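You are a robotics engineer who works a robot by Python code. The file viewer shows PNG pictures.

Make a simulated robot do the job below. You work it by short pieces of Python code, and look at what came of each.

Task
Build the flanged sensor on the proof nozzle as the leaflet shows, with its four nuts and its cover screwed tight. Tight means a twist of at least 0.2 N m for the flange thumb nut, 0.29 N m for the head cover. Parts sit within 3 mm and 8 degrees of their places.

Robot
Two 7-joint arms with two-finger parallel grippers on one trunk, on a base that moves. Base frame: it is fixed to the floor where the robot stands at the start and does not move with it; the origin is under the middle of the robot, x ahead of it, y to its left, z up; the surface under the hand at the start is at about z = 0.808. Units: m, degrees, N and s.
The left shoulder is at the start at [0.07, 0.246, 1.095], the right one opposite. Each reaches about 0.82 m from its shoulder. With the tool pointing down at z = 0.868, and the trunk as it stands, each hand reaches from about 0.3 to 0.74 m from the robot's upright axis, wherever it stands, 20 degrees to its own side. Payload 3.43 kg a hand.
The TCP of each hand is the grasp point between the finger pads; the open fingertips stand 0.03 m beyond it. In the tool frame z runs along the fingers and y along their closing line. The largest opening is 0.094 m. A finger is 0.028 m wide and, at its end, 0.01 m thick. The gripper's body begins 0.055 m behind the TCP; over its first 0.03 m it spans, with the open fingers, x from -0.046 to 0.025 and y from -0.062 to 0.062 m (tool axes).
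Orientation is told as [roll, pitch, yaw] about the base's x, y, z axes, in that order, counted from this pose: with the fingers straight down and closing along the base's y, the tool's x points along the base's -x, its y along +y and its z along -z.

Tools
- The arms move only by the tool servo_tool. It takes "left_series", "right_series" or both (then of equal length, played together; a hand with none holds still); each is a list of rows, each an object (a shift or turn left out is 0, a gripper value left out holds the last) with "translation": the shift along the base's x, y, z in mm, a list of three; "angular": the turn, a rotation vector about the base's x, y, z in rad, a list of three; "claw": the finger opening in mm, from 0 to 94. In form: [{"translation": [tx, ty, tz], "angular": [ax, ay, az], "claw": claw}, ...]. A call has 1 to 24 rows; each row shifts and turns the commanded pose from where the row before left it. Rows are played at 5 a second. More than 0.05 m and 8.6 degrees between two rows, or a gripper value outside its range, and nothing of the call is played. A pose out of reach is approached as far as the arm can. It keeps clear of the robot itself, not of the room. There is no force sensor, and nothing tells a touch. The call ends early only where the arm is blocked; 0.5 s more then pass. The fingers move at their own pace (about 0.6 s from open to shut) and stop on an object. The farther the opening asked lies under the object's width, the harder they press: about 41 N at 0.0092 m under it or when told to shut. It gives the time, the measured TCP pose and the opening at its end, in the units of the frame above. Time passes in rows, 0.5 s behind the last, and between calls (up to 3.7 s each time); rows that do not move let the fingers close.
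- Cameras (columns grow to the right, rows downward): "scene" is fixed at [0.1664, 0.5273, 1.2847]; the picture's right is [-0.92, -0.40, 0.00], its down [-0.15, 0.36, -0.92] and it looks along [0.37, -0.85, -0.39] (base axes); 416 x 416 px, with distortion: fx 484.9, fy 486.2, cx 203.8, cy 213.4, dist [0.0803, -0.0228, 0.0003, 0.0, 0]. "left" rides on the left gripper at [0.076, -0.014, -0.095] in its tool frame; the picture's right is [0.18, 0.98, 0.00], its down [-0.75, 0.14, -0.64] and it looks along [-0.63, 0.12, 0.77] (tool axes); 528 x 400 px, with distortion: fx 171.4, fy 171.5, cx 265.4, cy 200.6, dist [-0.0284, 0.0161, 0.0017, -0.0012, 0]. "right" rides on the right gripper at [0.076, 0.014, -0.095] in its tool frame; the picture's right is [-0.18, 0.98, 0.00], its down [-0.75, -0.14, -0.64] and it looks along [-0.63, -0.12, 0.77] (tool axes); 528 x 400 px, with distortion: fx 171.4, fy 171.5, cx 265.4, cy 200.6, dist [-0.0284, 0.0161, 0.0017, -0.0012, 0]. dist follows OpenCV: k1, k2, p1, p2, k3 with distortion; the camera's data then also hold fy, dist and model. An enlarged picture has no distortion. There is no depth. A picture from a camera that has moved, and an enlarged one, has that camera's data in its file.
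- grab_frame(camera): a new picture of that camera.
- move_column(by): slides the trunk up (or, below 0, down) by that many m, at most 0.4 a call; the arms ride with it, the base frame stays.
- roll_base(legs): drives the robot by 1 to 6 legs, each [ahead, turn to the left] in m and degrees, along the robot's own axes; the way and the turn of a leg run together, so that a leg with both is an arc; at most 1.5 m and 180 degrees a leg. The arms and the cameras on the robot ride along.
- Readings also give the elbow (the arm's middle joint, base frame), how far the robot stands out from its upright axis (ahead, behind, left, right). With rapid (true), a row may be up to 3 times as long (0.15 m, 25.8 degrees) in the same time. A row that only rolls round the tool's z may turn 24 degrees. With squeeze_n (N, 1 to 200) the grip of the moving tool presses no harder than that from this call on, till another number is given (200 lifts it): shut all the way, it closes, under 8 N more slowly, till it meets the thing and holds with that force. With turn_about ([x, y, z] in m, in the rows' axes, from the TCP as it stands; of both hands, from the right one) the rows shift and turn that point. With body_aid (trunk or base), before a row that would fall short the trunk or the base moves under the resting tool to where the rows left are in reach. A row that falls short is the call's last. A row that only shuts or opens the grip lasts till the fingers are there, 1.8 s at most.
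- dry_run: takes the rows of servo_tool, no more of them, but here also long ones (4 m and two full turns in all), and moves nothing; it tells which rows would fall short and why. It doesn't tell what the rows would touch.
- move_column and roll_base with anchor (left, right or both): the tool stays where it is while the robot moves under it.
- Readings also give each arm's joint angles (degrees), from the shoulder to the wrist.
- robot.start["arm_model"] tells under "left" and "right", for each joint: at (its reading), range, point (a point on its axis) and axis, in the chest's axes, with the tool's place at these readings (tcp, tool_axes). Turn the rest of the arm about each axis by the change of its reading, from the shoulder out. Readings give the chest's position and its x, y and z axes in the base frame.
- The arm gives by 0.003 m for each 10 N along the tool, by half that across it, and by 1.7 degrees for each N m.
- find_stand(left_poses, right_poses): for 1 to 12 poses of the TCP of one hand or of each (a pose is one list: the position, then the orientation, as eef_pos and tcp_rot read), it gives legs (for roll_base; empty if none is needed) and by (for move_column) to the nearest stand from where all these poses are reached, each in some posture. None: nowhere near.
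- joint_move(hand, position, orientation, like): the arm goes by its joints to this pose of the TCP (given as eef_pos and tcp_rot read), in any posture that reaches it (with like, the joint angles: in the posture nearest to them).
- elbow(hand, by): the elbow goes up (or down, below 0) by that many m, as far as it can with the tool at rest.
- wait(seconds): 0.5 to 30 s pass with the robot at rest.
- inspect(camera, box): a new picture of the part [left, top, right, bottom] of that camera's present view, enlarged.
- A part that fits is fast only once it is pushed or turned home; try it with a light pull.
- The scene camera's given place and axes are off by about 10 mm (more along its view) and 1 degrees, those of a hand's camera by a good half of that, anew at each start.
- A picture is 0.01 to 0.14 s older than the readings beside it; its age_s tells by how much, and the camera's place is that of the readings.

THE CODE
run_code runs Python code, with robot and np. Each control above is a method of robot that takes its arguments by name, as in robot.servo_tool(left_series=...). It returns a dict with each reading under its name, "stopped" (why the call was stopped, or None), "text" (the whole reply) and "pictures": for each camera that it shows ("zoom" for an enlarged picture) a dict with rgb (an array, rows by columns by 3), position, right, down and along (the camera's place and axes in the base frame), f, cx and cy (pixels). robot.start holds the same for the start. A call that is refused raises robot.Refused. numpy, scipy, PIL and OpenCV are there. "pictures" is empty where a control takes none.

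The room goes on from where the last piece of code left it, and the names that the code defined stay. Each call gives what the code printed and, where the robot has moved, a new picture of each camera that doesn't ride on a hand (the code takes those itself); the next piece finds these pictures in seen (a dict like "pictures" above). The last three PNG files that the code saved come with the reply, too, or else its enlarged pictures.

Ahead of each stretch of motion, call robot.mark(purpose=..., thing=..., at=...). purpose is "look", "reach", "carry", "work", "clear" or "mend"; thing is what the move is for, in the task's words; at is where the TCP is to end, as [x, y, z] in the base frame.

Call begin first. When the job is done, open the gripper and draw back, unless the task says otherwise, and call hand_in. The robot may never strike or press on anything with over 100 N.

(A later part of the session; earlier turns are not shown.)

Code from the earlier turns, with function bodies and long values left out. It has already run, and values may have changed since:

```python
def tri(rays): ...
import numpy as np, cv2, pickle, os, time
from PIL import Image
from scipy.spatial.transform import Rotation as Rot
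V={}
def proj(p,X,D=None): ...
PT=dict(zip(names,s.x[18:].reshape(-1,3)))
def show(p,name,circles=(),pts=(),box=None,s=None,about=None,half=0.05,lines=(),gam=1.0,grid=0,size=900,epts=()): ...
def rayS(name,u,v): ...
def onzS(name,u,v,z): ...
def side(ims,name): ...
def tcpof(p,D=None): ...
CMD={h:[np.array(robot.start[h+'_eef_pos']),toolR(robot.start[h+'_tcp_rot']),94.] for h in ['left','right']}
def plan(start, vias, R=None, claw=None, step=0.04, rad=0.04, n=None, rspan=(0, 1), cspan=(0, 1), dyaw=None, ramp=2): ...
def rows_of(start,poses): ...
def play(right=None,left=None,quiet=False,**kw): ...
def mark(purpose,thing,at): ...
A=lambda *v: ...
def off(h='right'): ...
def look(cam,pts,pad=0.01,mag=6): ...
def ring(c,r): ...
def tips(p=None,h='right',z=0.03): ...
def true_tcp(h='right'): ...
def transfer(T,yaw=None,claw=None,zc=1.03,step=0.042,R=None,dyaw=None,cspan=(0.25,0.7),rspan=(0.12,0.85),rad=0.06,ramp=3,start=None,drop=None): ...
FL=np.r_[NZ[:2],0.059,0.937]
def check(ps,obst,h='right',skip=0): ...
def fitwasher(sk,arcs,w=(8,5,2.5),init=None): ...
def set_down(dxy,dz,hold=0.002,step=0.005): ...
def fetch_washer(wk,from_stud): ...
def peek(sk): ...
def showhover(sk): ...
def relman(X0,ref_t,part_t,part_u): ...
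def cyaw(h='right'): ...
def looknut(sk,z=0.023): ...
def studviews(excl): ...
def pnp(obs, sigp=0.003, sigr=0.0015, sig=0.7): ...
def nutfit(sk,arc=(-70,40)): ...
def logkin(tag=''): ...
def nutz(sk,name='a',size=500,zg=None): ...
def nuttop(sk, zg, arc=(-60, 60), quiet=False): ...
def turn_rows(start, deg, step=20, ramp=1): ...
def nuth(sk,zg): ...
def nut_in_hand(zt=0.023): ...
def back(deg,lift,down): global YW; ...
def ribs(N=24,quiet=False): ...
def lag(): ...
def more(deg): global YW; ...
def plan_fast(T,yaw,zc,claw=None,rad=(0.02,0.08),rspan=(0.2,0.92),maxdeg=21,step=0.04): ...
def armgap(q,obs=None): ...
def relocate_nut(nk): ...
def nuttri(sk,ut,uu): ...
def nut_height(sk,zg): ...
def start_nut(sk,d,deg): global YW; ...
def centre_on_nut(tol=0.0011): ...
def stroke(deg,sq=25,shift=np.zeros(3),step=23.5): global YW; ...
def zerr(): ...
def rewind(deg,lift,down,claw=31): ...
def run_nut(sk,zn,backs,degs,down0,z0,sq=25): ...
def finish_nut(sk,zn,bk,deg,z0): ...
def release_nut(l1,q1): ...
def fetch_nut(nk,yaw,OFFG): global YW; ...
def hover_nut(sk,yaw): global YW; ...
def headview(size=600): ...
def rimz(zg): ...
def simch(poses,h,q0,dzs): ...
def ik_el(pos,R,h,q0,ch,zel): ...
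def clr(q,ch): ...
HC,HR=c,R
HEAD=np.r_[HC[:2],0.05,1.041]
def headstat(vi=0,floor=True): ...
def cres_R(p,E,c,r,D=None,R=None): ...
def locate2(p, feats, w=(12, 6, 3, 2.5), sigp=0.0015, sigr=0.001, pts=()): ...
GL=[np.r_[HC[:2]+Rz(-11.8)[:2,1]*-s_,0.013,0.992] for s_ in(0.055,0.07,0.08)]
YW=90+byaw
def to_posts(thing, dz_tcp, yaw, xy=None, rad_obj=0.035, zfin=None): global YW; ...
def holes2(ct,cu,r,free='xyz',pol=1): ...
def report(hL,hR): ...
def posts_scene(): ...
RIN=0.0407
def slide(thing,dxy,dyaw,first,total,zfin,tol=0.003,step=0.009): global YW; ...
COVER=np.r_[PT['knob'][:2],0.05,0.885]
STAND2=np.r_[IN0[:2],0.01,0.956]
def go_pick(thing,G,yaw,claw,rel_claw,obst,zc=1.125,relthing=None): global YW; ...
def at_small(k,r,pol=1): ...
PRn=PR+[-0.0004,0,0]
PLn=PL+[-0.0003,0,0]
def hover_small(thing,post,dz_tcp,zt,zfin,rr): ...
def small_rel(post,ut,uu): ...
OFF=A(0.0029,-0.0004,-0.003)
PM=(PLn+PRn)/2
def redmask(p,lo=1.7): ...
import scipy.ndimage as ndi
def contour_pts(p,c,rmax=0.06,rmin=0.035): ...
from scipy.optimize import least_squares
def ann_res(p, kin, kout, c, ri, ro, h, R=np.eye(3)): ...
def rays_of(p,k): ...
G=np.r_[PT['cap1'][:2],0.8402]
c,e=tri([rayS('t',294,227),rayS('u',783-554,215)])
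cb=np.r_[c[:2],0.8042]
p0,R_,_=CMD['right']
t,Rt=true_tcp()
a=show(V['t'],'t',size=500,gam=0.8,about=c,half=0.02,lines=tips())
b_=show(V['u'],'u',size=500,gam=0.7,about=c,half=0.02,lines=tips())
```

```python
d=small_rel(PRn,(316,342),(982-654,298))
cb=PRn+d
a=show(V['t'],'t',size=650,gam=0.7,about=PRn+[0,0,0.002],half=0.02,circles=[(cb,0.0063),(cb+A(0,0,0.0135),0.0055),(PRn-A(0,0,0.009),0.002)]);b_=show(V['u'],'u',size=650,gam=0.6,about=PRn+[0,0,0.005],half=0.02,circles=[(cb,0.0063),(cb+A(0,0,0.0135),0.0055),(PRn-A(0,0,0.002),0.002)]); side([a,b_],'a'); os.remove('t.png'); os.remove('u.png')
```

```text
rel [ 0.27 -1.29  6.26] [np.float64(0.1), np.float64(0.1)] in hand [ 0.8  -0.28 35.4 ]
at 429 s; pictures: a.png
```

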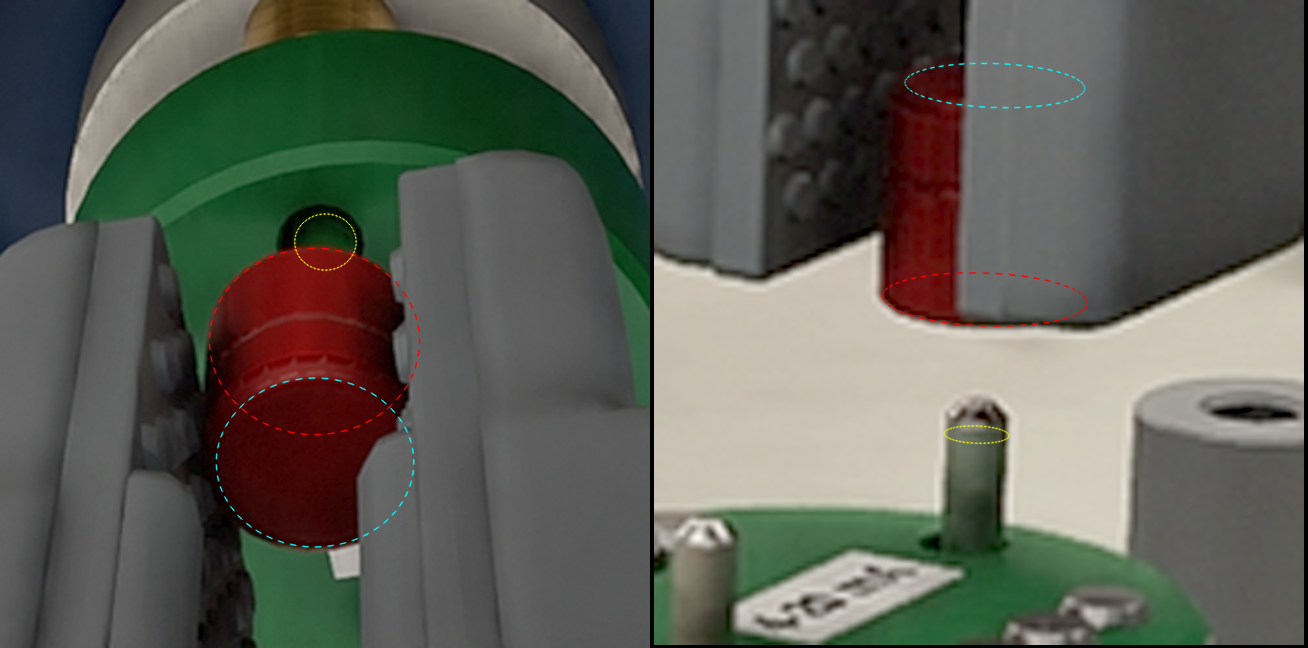

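```python
Z0=zerr(); P0=CMD['right'][0].copy(); print(off())
slide('red cap 1',(-0.0002,0.0011),0,0.0095,0.0095,1.067)
def capview(post):
    t,Rt=true_tcp(); V['t']=look('right',ring(post,0.014),0.004); V['u']=look('scene',[post],0.02)
    print('tcp',np.round(t*1000,1),'zerr',round((zerr()-Z0)*1000,1))
    cb=np.r_[post[:2],1.031]
    a=show(V['t'],'t',size=600,gam=0.7,about=post,half=0.02,circles=[(cb,0.0063)]);b_=show(V['u'],'u',size=600,gam=0.6,about=post,half=0.02,circles=[(cb,0.0063)]); side([a,b_],'a'); os.remove('t.png'); os.remove('u.png')
capview(PRn)
```

```text
[ 0.0033 -0.0008 -0.0024]
right t 430.1 pos [ 430.5 -347.7 1071.1] rpy [0.3, 0.2, 78.0] open 12.1 | meas-cmd [ 1.9  0.9 -3.5] [-0.13  0.34 -0.  ] | q [115.7, 85.2, 67.7, 124.3, -51.3, -110.6, -3.3] chest [0.0325, -0.0004, 1.2474] 
held up by -1.0
tcp [ 429.6 -348.  1071.6] zerr -1.0
at 430 s; pictures: scene, a.png
```

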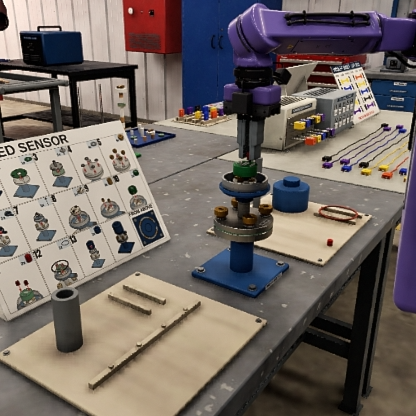

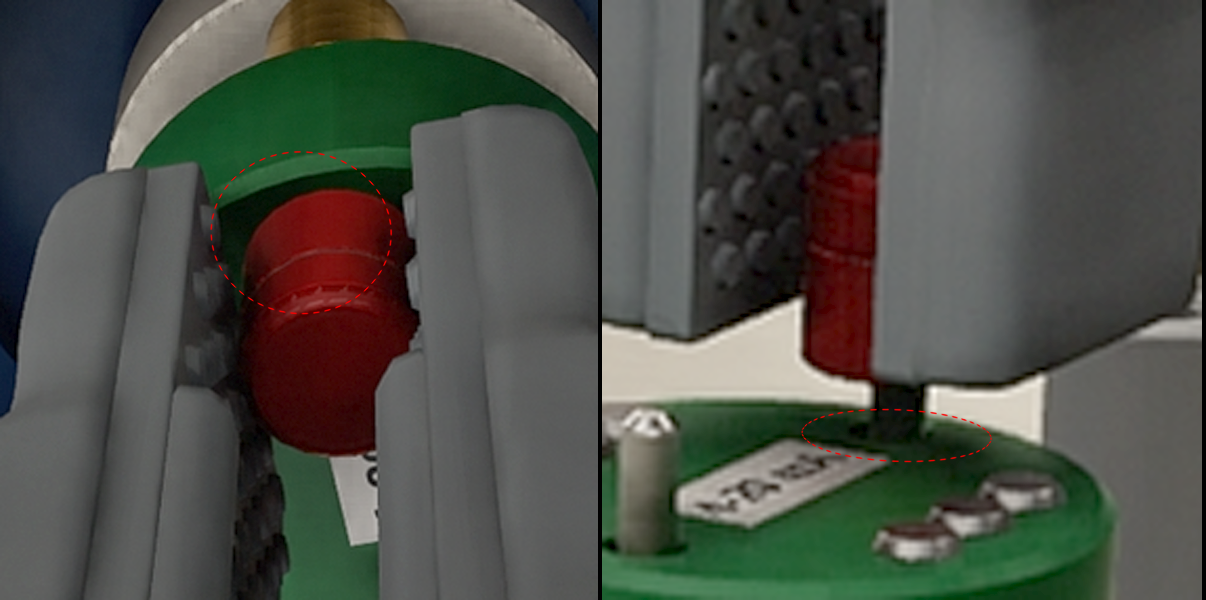

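```python
Z0=-0.003; p0=CMD['right'][0].copy()
mark('work','red cap 1',np.r_[PRn[:2],1.0663])
r=play(plan(CMD['right'],[p0+[0,0,-0.012]],step=0.003,ramp=2),squeeze_n=200)
capview(PRn)
```

```text
right t 431.7 pos [ 429.9 -348.6 1067.7] rpy [-0.2, 0.4, 78.0] open 12.0 | meas-cmd [1.3 0.  5.1] [-0.43 -0.11  0.  ] | q [115.2, 85.2, 67.3, 124.3, -52.8, -109.5, -4.0] chest [0.03, 0.0008, 1.2488] 
tcp [ 429.2 -349.3 1067.9] zerr 8.1
at 432 s; pictures: scene, a.png
```

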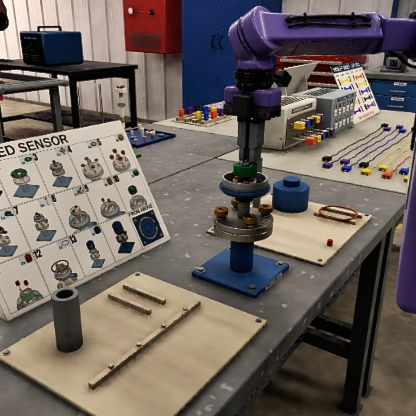

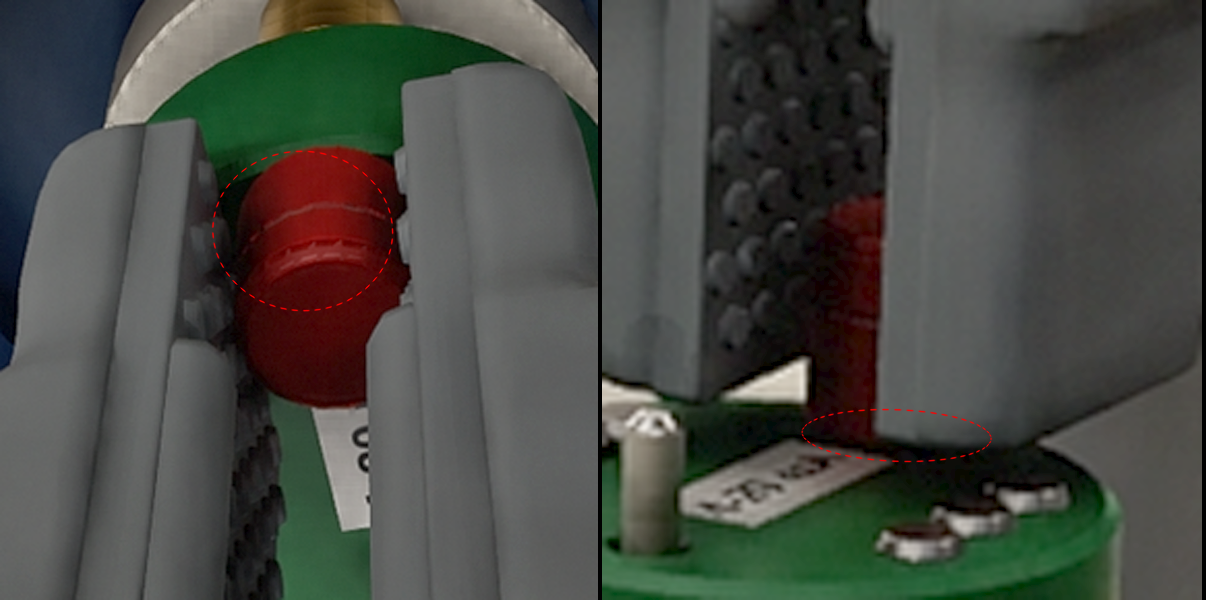

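```python
cb=np.r_[PRn[:2],1.031]
V['u']=look('scene',[PRn-A(0,0,0.005)],0.012)
show(V['u'],'a',size=900,gam=0.4,about=PRn-A(0,0,0.005),half=0.013,circles=[(cb,0.0063)])
z=robot.inspect(camera='scene',box=[52,264,70,282])['pictures']['zoom']['rgb']; Image.fromarray(cv2.resize(z,(800,800),interpolation=cv2.INTER_CUBIC)).save('b.png')
```

```text
at 432 s; pictures: a.png, b.png
```

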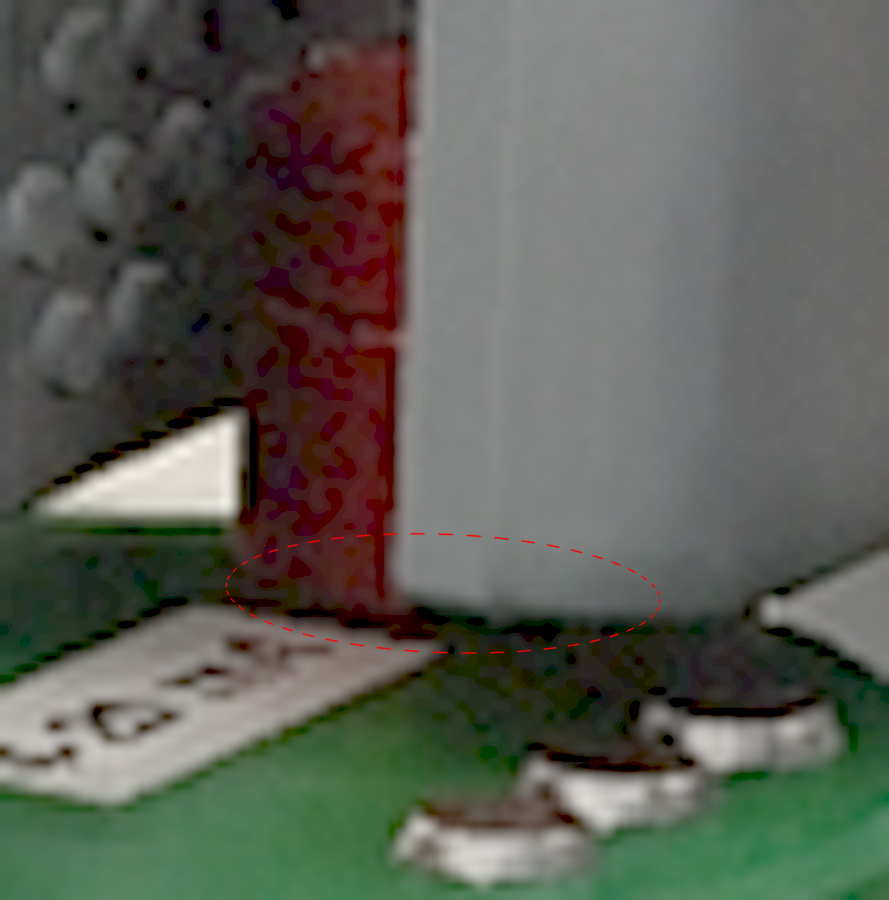

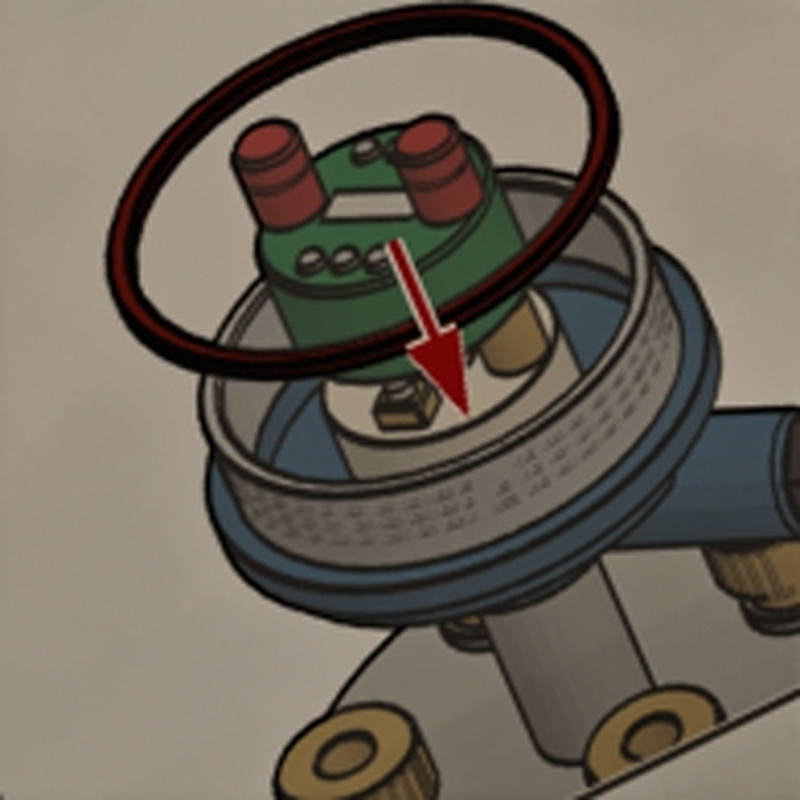

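```python
p0=CMD['right'][0].copy()
mark('work','red cap 1',np.r_[PRn[:2],1.068])
r=play(plan(CMD['right'],[p0+[0,0,0.0102]],step=0.004,ramp=1))
capview(PRn)
```

```text
right t 432.7 pos [ 430.  -348.7 1067.7] rpy [0.2, 0.2, 77.9] open 12.0 | meas-cmd [ 1.4 -0.1 -5.1] [-0.15  0.24 -0.1 ] | q [115.7, 85.3, 67.2, 124.6, -52.0, -110.1, -3.5] chest [0.0313, -0.0019, 1.2478] 
tcp [ 429.7 -348.4 1067.6] zerr -2.1
at 433 s; pictures: scene, a.png
```

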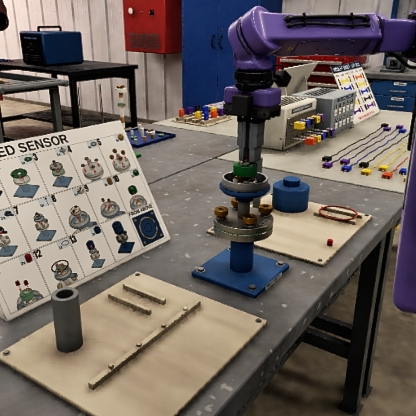

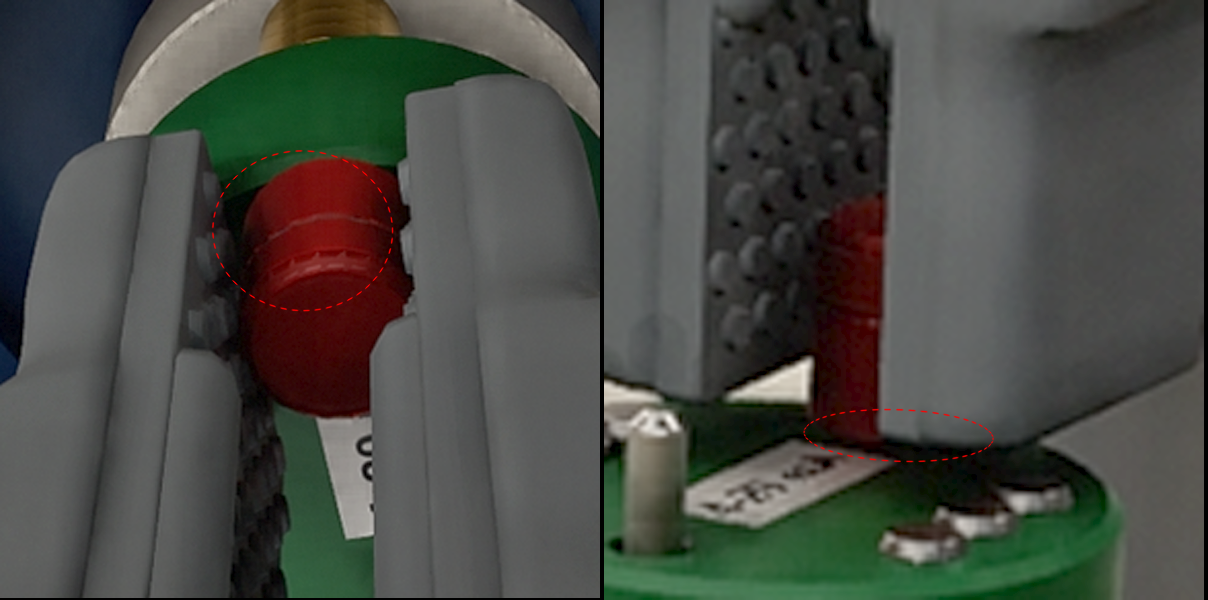

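```python
def go_pick2(thing,G,yaw,claw,rel_claw,obst,zc=1.125,relthing=None,dz=0.0,R=None,rad=(0.04,0.07),rspan=(0.25,0.8),go=True):
    global YW
    first=(CMD['right'][0]+[0,0,dz],CMD['right'][1],rel_claw)
    ps=transfer(G-OFF,yaw,claw,zc=zc,rad=list(rad),cspan=(0.35,0.351),rspan=rspan,dyaw=yaw-YW,start=first,R=R)
    c1=check([first]+ps,[FL,*GL]+obst); c2=check([first]+ps,[HEAD,TX2],skip=5); print(len(ps),c1,c2); assert min(c1+c2)>2
    txt=robot.dry_run(right_series=rows_of(CMD['right'],[first]+ps))['text']; assert 'every row' in txt,txt
    if not go: return ps
    mark('clear',relthing,CMD['right'][0]+[0,0,0.06])
    play([first])
    mark('reach',thing,G); r=play(ps); YW=yaw
TX2=A(PM[0],PM[1],0.023,1.046)
G=A(0.2866,-0.5259,0.8419)
go_pick2('red cap 2',G,78,25,25,[COVER,STAND2],zc=1.115,relthing='red cap 1',dz=-0.002)
c=np.r_[PT['cap2'][:2],0.819]
V['t']=look('right',ring(c,0.012),0.002); V['u']=look('scene',[c],0.02); V['hp']=look('scene',[PM+A(0,0,0.01),PM-A(0,0,0.05),PM+A(0.045,0,0),PM-A(0.045,0,0)],0.003)
t,Rt=true_tcp(); print(t)
a=show(V['t'],'t',size=500,gam=0.8,about=c,half=0.02,lines=tips(),circles=[(t+Rt@A(0,0,0.0225),0.0058)]);b_=show(V['u'],'u',size=500,gam=0.7,about=c,half=0.02,lines=tips(),circles=[(c,0.0058)]); side([a,b_],'a'); os.remove('t.png'); os.remove('u.png')
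show(V['hp'],'b',about=PM-A(0,0,0.005),half=0.03,circles=[(np.r_[PM[:2],1.031],0.023),(PLn,0.002),(np.r_[PRn[:2],1.031],0.0063)],gam=0.7)
```

```text
16 [101, 46, 46, 46, 169, 207] [41, 44]
right t 433.8 pos [ 430.2 -346.4 1067.2] rpy [0.1, 0.2, 77.9] open 24.8 | meas-cmd [ 1.6  2.2 -3.6] [-0.17  0.14 -0.1 ] | q [115.7, 85.3, 67.1, 124.6, -52.1, -109.9, -3.6] chest [0.0305, -0.0002, 1.2479] 
right t 438.3 pos [ 286.7 -524.3  841.7] rpy [0.4, 0.6, 77.8] open 24.8 | meas-cmd [ 3.   1.2 -3.2] [-0.5   0.52 -0.2 ] | q [130.2, 135.1, 35.6, 113.0, -95.6, -96.5, -54.5] chest [0.0306, -0.0004, 1.2481] 
[ 0.2859 -0.5246  0.8426]
at 438 s; pictures: scene, a.png, b.png
```

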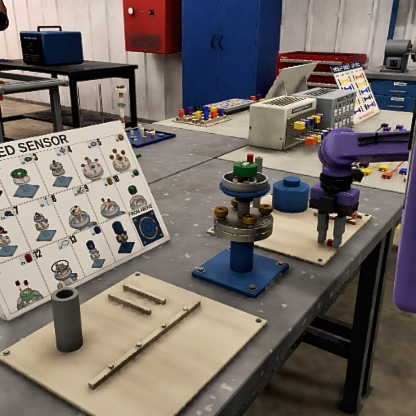

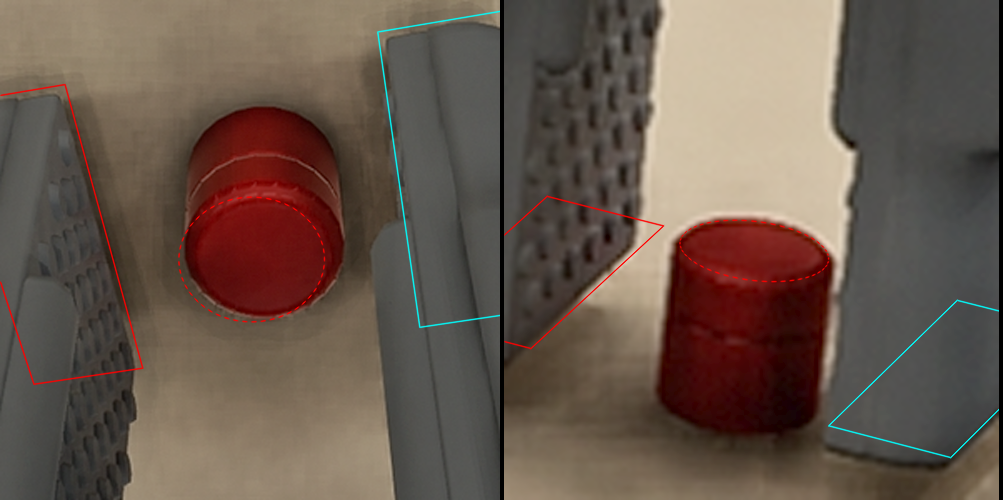

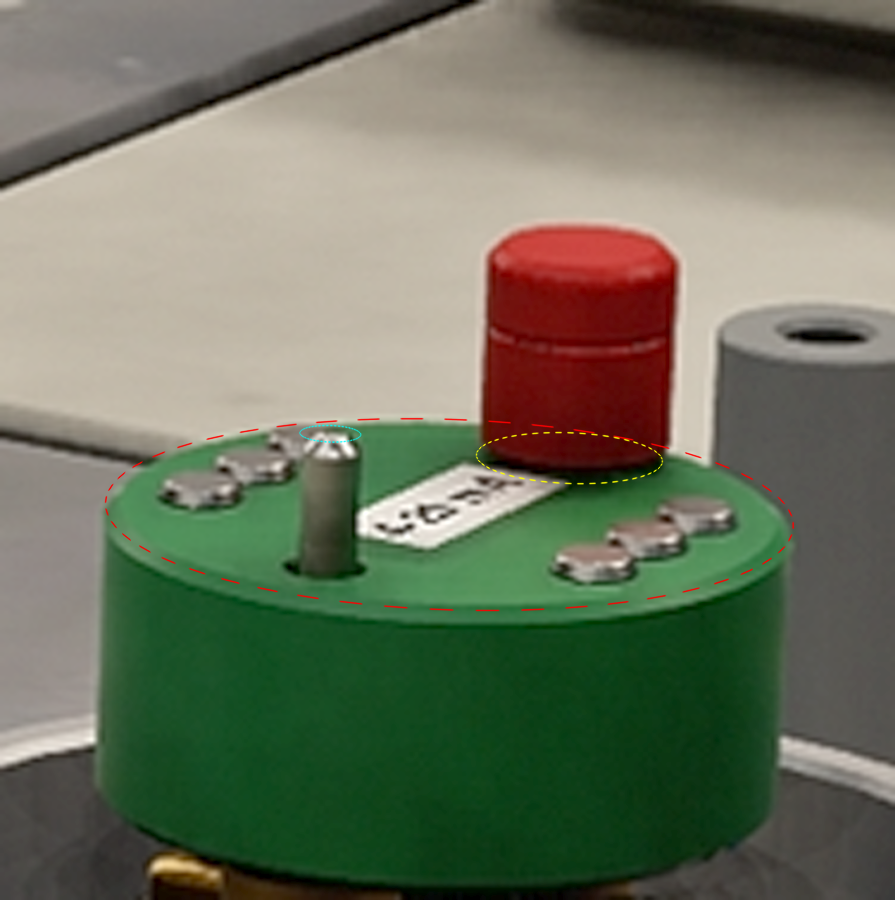

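```python
p0,R_,_=CMD['right']
mark('reach','red cap 2',G)
r=play([(p0+A(-0.0006,0,0),R_,0)],squeeze_n=30)
assert 0.011<r['right_opening']<0.0135
# path check: the fingers and the cap must pass over cap 1
T=np.r_[PLn[:2]+A(-0.0002,0.0009),PM[2]+0.005+0.036]-OFF
ps=transfer(T,78,zc=T[2]+0.024,rad=[0.07,0.02],step=0.036,dyaw=0,rspan=(0.15,0.8))
print(check(ps,[np.r_[PRn[:2],0.0065,1.046]]), [ (np.round((p+OFF-A(0,0,0.036)-np.r_[PRn[:2],1.046])*1000,1)).tolist() for p,_,_ in ps[-7:]])
```

```text
right t 439.6 pos [ 285.1 -524.1  842.9] rpy [0.4, 0.8, 77.6] open 12.0 | meas-cmd [ 2.   1.4 -2. ] [-0.7   0.56 -0.4 ] | q [130.0, 135.0, 35.6, 113.0, -95.7, -96.4, -54.2] chest [0.0306, -0.0005, 1.248] 
[14] [[-73.2, -76.3, 23.2], [-52.8, -48.3, 23.2], [-32.4, -20.3, 23.2], [-12.0, 7.8, 23.2], [2.5, 27.7, 19.6], [6.4, 33.0, 5.7], [6.5, 33.1, -0.9]]
at 440 s; pictures: scene
```

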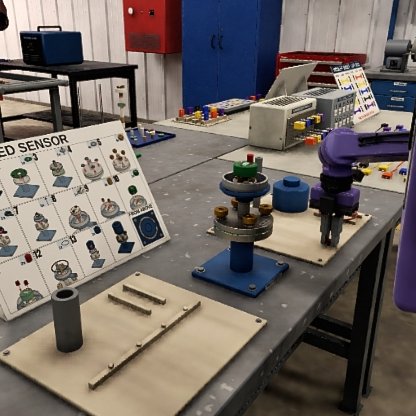

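```python
txt=robot.dry_run(right_series=rows_of(CMD['right'],ps))['text']; assert 'every row' in txt,txt
mark('carry','red cap 2',np.r_[PLn[:2],1.068]); r=play(ps)
post=PLn
t,Rt=true_tcp(); sc=t+Rt@A(0,0,0.036)
V['t']=look('right',np.r_[ring(sc,0.012),ring(HC,0.042)],0.002); V['u']=look('scene',[sc,post-[0,0,0.005]],0.02)
locate2(V['t'],[(HC,RIN,dict(pol=1,R=HR,arc=(175,340)))],w=(20,10,5,3),sigp=0.001)
t,Rt=true_tcp(); sc=t+Rt@A(0,0,0.036); print(sc-post,zerr())
a=show(V['t'],'t',size=650,gam=0.7,about=post+[0,0,0.002],half=0.02,circles=[(sc,0.0063),(post-A(0,0,0.009),0.002)],lines=[[post,post-HR[:,2]*0.035]]);b_=show(V['u'],'u',size=650,gam=0.6,about=post+[0,0,0.005],half=0.02,circles=[(sc,0.0063),(post,0.001)]); side([a,b_],'a'); os.remove('t.png'); os.remove('u.png')
```

```text
right t 444.6 pos [ 437.3 -314.5 1080.9] rpy [0.3, 0.4, 77.7] open 12.0 | meas-cmd [ 2.   2.1 -3.2] [-0.33  0.38 -0.3 ] | q [109.1, 79.8, 75.6, 124.6, -49.6, -111.1, 2.8] chest [0.0311, 0.0002, 1.2486] 
hand err [ 0.78 -0.9  -0.47] [-0. -0.  0.] ['51/51(-0.1)'] [] true-cmd [ 3.06  0.27 -3.66]
[-0.0003  0.0014  0.0043] -0.003249999999999975
at 445 s; pictures: scene, a.png
```

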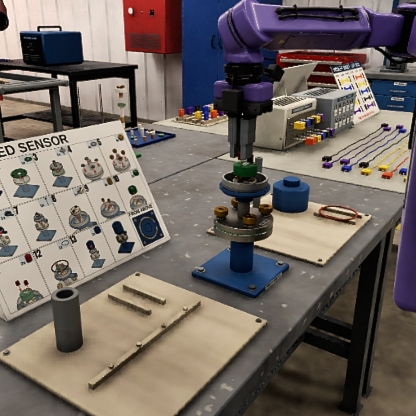

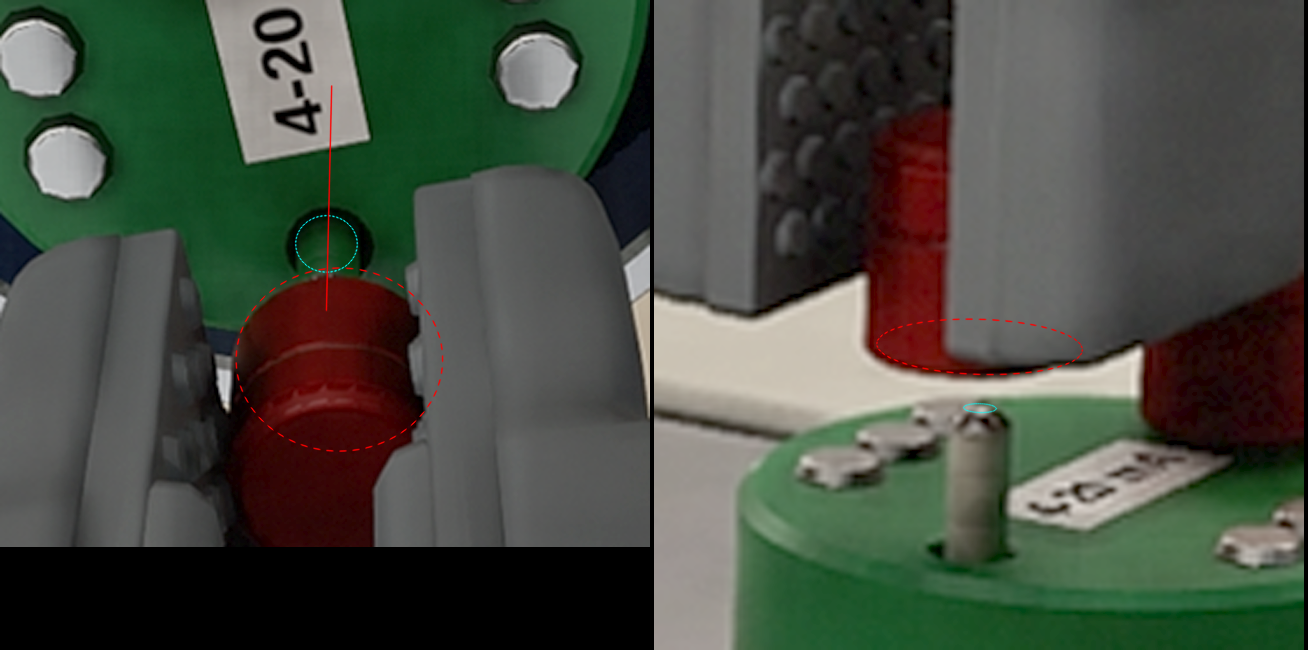

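```python
d=small_rel(PLn,(338,368),(972-654,349))
cb=PLn+d
a=show(V['t'],'t',size=650,gam=0.7,about=PLn+[0,0,0.002],half=0.02,circles=[(cb,0.0063),(cb+A(0,0,0.0135),0.0055),(PLn-A(0,0,0.009),0.002)]);b_=show(V['u'],'u',size=650,gam=0.6,about=PLn+[0,0,0.005],half=0.02,circles=[(cb,0.0063),(cb+A(0,0,0.0135),0.0055),(PLn-A(0,0,0.002),0.002)]); side([a,b_],'a'); os.remove('t.png'); os.remove('u.png')
```

```text
rel [0.   1.86 4.19] [np.float64(0.0), np.float64(0.0)] in hand [-0.5  -0.17 36.1 ]
at 445 s; pictures: a.png
```

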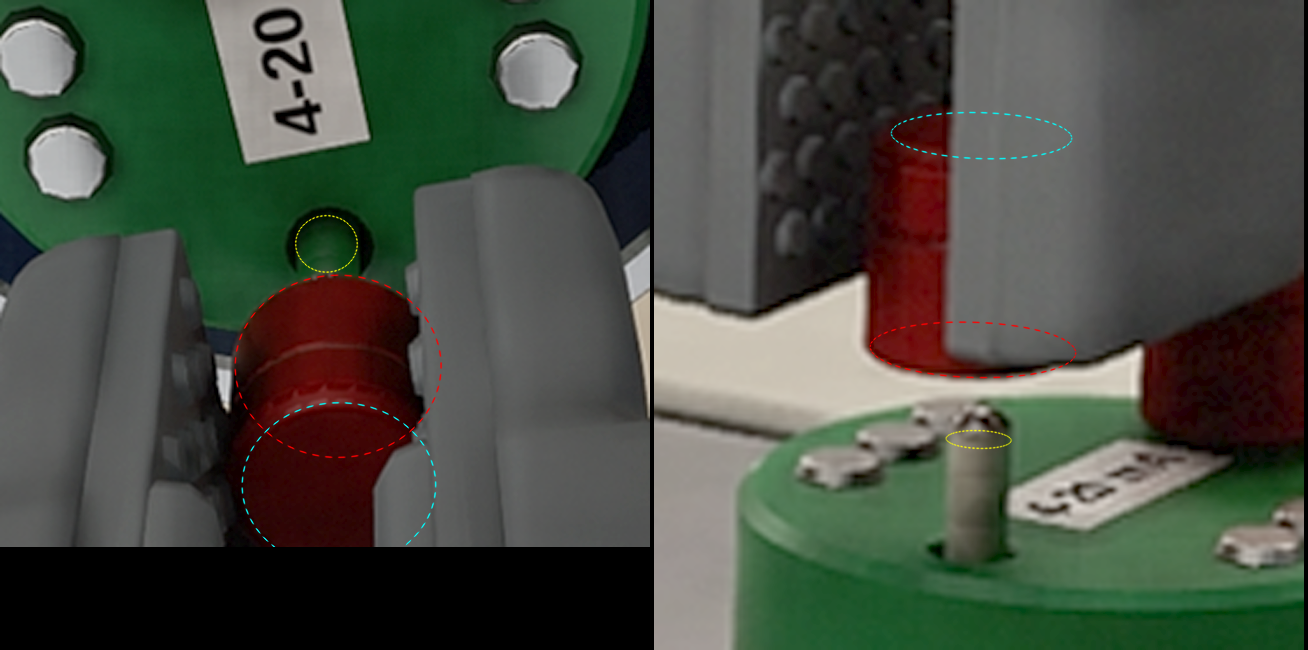

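```python
ok=slide('red cap 2',(0.0,-0.0016),0,0.008,0.008,1.068,tol=0.0018)
if ok:
    p0=CMD['right'][0].copy(); mark('work','red cap 2',np.r_[PLn[:2],1.068])
    r=play(plan(CMD['right'],[p0+[0,0,-0.012]],step=0.003,ramp=2),squeeze_n=200)
capview(PLn)
```

```text
right t 445.8 pos [ 437.8 -317.2 1073.2] rpy [0.3, 0.4, 77.7] open 12.0 | meas-cmd [ 2.5  1.  -3. ] [-0.33  0.38 -0.3 ] | q [108.4, 80.2, 75.1, 124.6, -51.0, -109.9, 1.8] chest [0.031, 0.0004, 1.2486] 
held up by 0.3
right t 447.3 pos [ 437.9 -316.1 1068.2] rpy [-0.1, 0.4, 77.7] open 11.8 | meas-cmd [2.6 2.1 4.1] [-0.41 -0.01 -0.3 ] | q [107.7, 80.2, 74.6, 124.7, -52.7, -108.6, 1.2] chest [0.0291, 0.0011, 1.2493] 
tcp [ 437.  -316.4 1068.1] zerr 7.1
at 447 s; pictures: scene, a.png
```

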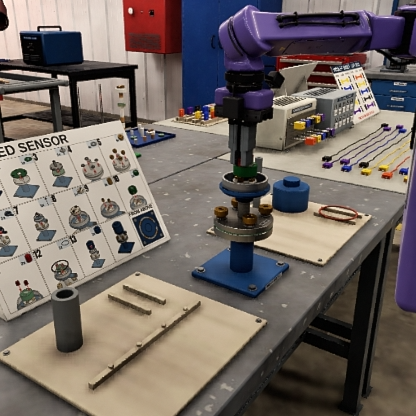

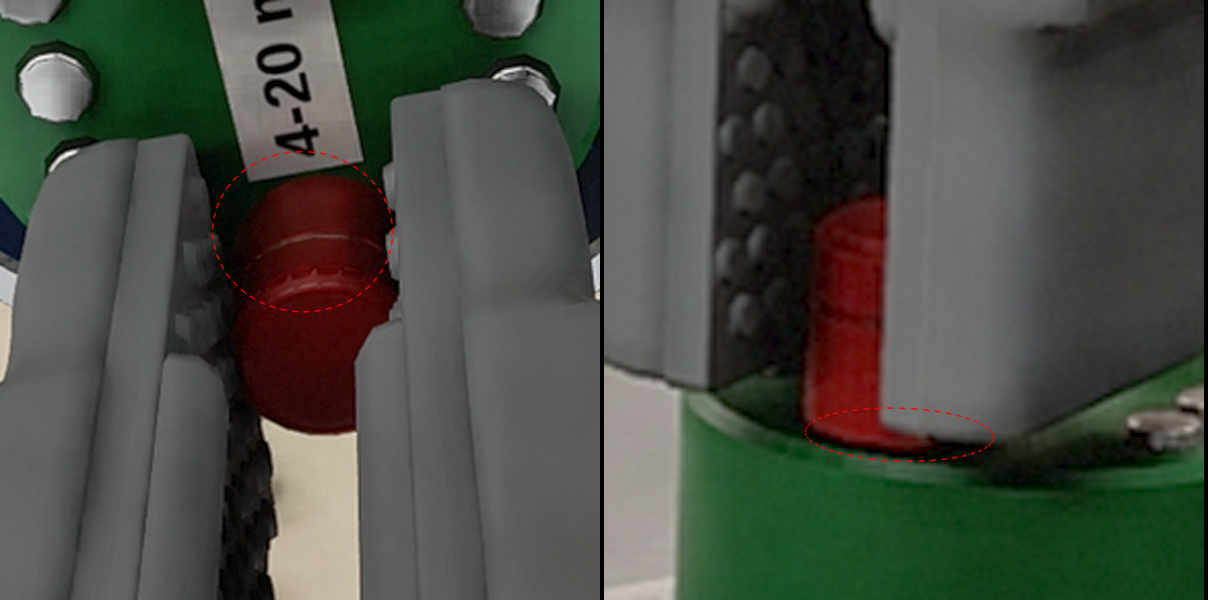

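```python
p0=CMD['right'][0].copy()
mark('work','red cap 2',np.r_[PLn[:2],1.069])
r=play(plan(CMD['right'],[p0+[0,0,0.0092]],step=0.004,ramp=1))
capview(PLn)
```

```text
right t 448.4 pos [ 438.2 -316.5 1068.3] rpy [0.4, 0.2, 77.8] open 11.8 | meas-cmd [ 2.9  1.7 -5. ] [-0.11  0.43 -0.2 ] | q [108.2, 80.3, 74.4, 124.8, -51.9, -109.0, 1.4] chest [0.0326, 0.0004, 1.2486] 
tcp [ 437.2 -317.5 1068.6] zerr -2.0
at 448 s; pictures: scene, a.png
```

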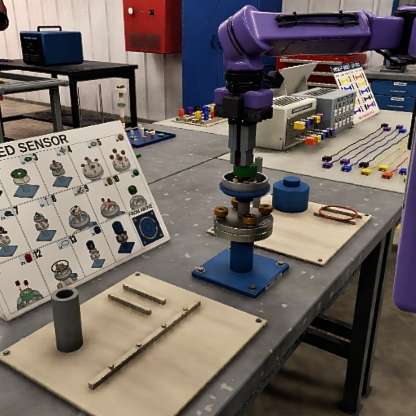

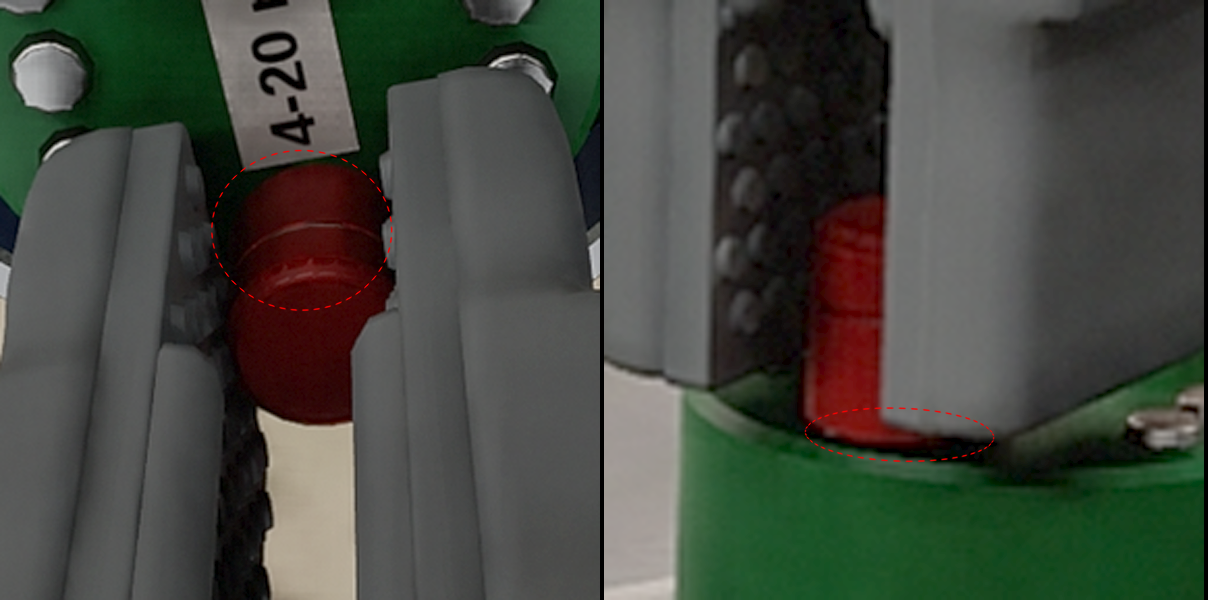

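```python
ex=A(np.cos(np.radians(-11.9)),np.sin(np.radians(-11.9)),0); ey=A(-ex[1],ex[0],0)
OC=A(0.29455,-0.7086,0.8185); ORI,ORO,OH=0.0448,0.0488,0.003
G=np.r_[(OC-0.0457*ex)[:2],0.8455]; print(G)
go_pick2('O-ring',G+A(0.0008,-0.001,0),78,24,25,[COVER,STAND2],zc=1.115,relthing='red cap 2',dz=-0.002,rad=(0.04,0.10))
V['t']=look('right',ring(OC,0.052),0.004); V['u']=look('scene',np.r_[ring(OC,0.06),[G]],0.01)
t,Rt=true_tcp(); print(t, (t-G)*1000)
a=show(V['t'],'t',size=700,gam=0.8,about=OC,half=0.07,lines=tips(),circles=[(OC,ORI),(OC,ORO)]);b_=show(V['u'],'u',size=700,gam=0.7,about=G-A(0,0,0.028),half=0.035,lines=tips(),circles=[(OC,ORI),(OC,ORO)]); side([a,b_],'a'); os.remove('t.png'); os.remove('u.png')
V['hp']=look('scene',[PM+A(0,0,0.012),PM-A(0,0,0.06),PM+A(0.055,0,0),PM-A(0.055,0,0)],0.006)
show(V['hp'],'b',about=HC+A(0,0,0.01),half=0.055,circles=[(HC,0.044),(HC,0.040),(HC-A(0,0,0.0137),0.0485)],gam=0.7,size=1100)
```

```text
[ 0.2498 -0.6992  0.8455]
20 [101, 46, 59, 67, 102, 165] [41, 36]
right t 449.4 pos [ 437.6 -318.1 1068.4] rpy [0.4, 0.2, 77.8] open 24.7 | meas-cmd [ 2.3  0.1 -3. ] [-0.11  0.43 -0.2 ] | q [108.2, 80.3, 74.4, 124.6, -52.0, -108.8, 1.2] chest [0.0316, -0.0005, 1.2494] 
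right t 454.8 pos [ 248.5 -698.7  845.4] rpy [0.6, 0.6, 77.5] open 24.7 | meas-cmd [ 0.8  1.1 -3.1] [-0.46  0.71 -0.5 ] | q [144.1, 132.9, 45.5, 79.2, -91.7, -101.0, -84.5] chest [0.0318, -0.0021, 1.2475] 
[ 0.2484 -0.6993  0.8465] [-1.4351 -0.1382  1.0062]
at 455 s; pictures: scene, a.png, b.png
```

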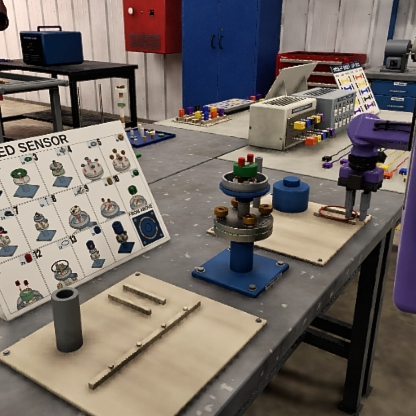

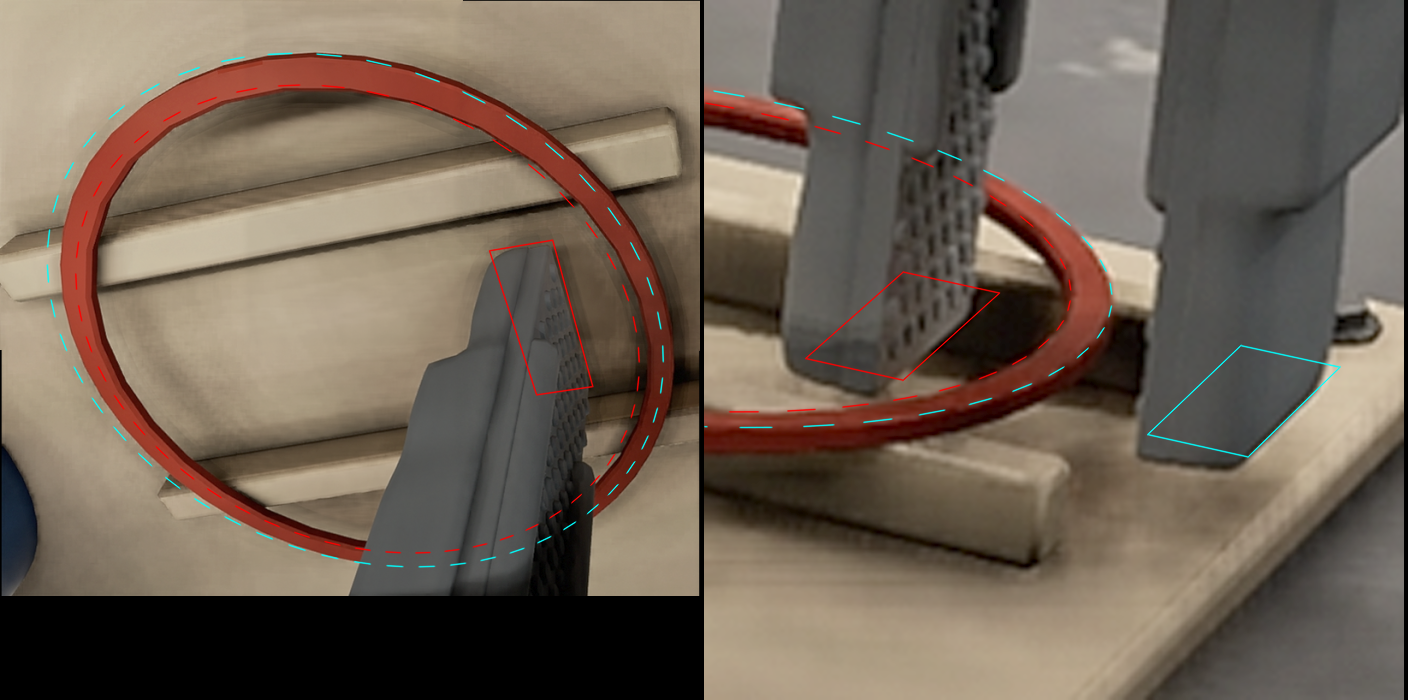

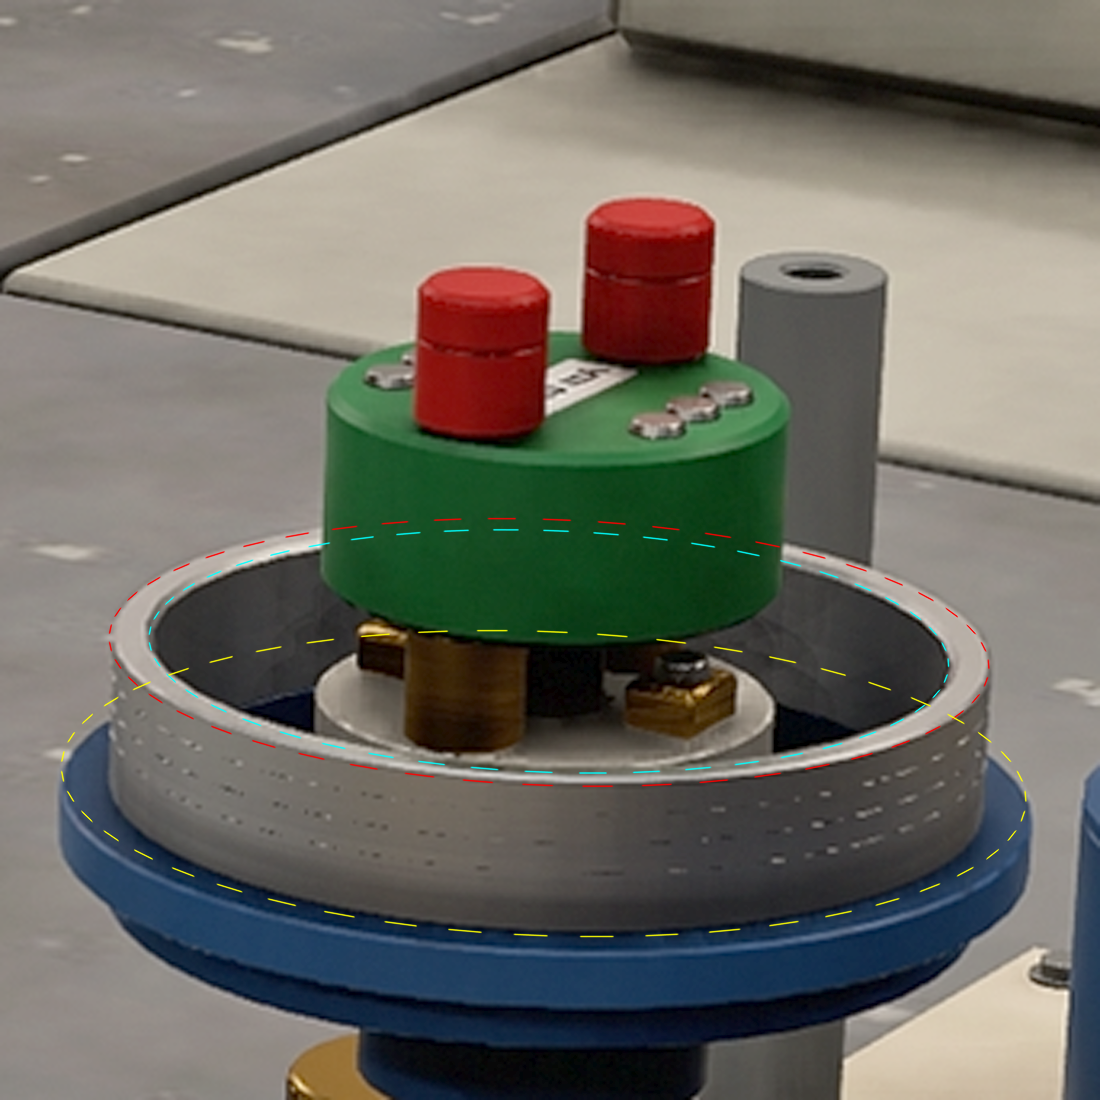

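```python
def ring_edges(p,c,R=np.eye(3),band=0.006,n=180,thr=0.28):
    # red/not-red transitions along radial lines; only where the neighbour is not a dark finger
    im=cv2.GaussianBlur(p['rgb'].astype(np.float32),(0,0),1.0); q=(im[...,0]-im[...,1])/(im[...,0]+im[...,1]+10)
    kin=[];kout=[]; rr=np.linspace(ORI-band,ORO+band,161)
    for a in np.linspace(0,2*np.pi,n,endpoint=False):
        X=c+(np.c_[rr*np.cos(a),rr*np.sin(a),-OH/2+0*rr])@R.T; uv=proj(p,X)
        if uv.min()<2 or uv[:,0].max()>q.shape[1]-3 or uv[:,1].max()>q.shape[0]-3: continue
        s=ndi.map_coordinates(q,[uv[:,1],uv[:,0]],order=1); m=s>thr
        if m.sum()<15 or m[0] or m[-1]: continue
        i=np.where(m)[0]; 
        if len(i)<(i[-1]-i[0]+1)*0.9: continue
        kin.append(uv[i[0]]); kout.append(uv[i[-1]])
    return np.array(kin),np.array(kout)
def fit_oring(views,c,R,free='c',sig=0.2,dims=False):
    for it in range(2):
        E=[[rays_of(p,k) for k in ring_edges(p,c,R,band=0.008 if it==0 else 0.005)] for p in views]
        def un(x): return x[:3],Rot.from_rotvec(np.r_[x[3:5],0]).as_matrix()@R
        def f(x):
            cc,RR=un(x)
            return np.r_[np.concatenate([ann_res(None,*e,cc,x[5],x[6],x[7],RR) for e in E])*1000, x[3:5]/sig*0.3,(x[5:]-[ORI,ORO,OH])/(0.001 if dims else 1e-6)*0.3]
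        s=least_squares(f,np.r_[c,0,0,ORI,ORO,OH],loss='soft_l1',f_scale=0.2,x_scale=1e-3); c,R=un(s.x)
    print('c',np.round(c*1000,2),'normal',np.round(np.degrees(R[:2,2]),2),'dims',np.round(s.x[5:]*1000,2),'n',[len(e[0][1]) for e in E],'med',round(np.median(abs(s.fun)),3))
    return c,R
c1,R1=fit_oring([V['t']],OC,np.eye(3),sig=0.01)
t,Rt=tcpof(V['t']); print('in hand',np.round(Rt.T@(c1-t)*1000,2))
c2,R2=fit_oring([V['t']],OC,np.eye(3),sig=0.01,dims=True)
print('in hand',np.round(Rt.T@(c2-t)*1000,2))
a=show(V['t'],'a',size=900,gam=0.8,about=OC,half=0.07,lines=tips(),circles=[(c1,ORI),(c1,ORO)])
```

```text
c [ 293.34 -707.25  818.49] normal [-0.05  0.08] dims [44.8 48.8  3. ] n [140] med 0.138
in hand [ -2.27 -45.89  27.51]
c [ 292.53 -707.9   819.39] normal [0.03 0.14] dims [44.27 48.34  1.92] n [139] med 0.045
in hand [ -1.45 -45.23  26.63]
at 455 s; pictures: a.png
```

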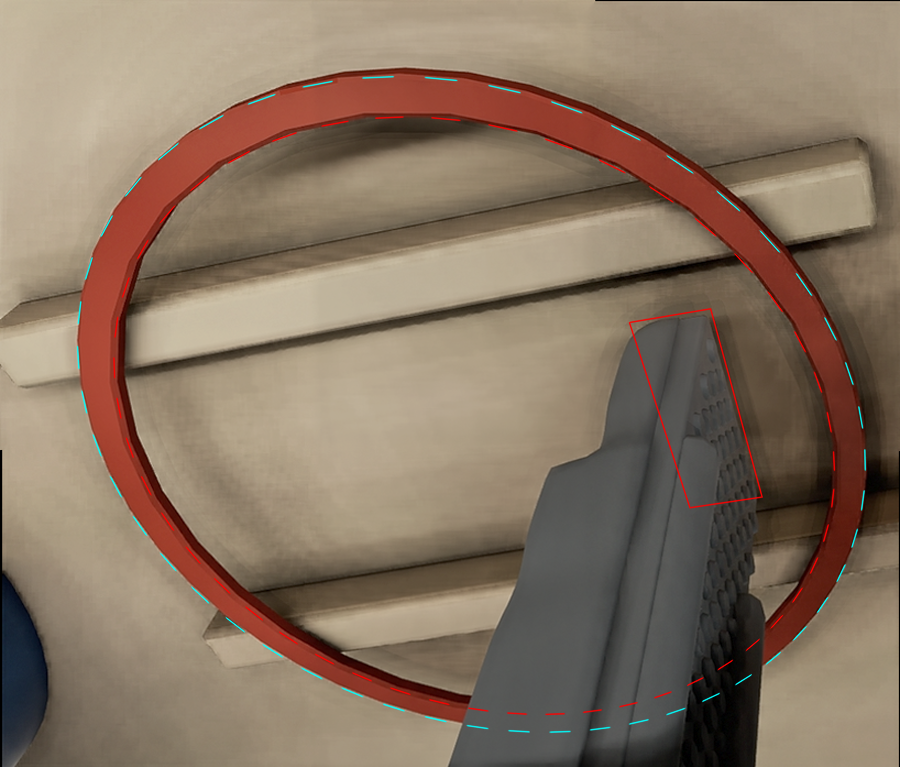

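```python
ORI,ORO,OH=0.0446,0.0486,0.002
p0,R_,_=CMD['right']; p1=p0+A(0.0003,0.0017,-0.001)
mark('reach','O-ring',G-A(0,0,0.001))
r=play([(p1,R_,12),(p1,R_,0)],squeeze_n=20)
V['t']=look('right',ring(OC,0.056),0.004); V['u']=look('scene',np.r_[ring(OC,0.06),[G]],0.01)
c1,R1=fit_oring([V['t']],c1,np.eye(3),sig=0.05)
t,Rt=tcpof(V['t']); print('in hand',np.round(Rt.T@(c1-t)*1000,2))
a=show(V['t'],'t',size=700,gam=0.8,about=OC,half=0.07,lines=tips(),circles=[(c1,ORI),(c1,ORO)]);b_=show(V['u'],'u',size=700,gam=0.7,about=OC-ex*0.005,half=0.06,lines=tips(),circles=[(OC,ORI),(OC,ORO)]); side([a,b_],'a'); os.remove('t.png'); os.remove('u.png')
```

```text
right t 456.5 pos [ 249.2 -697.   845.2] rpy [0.4, 0.8, 77.5] open 4.9 | meas-cmd [ 1.2  1.1 -2.3] [-0.7   0.56 -0.5 ] | q [143.6, 133.1, 45.4, 79.7, -91.9, -100.3, -84.3] chest [0.0317, -0.002, 1.2475] 
c [ 293.76 -706.33  818.33] normal [0.03 0.36] dims [44.6 48.6  2. ] n [133] med 0.047
in hand [ -1.6  -45.89  26.24]
at 457 s; pictures: scene, a.png
```

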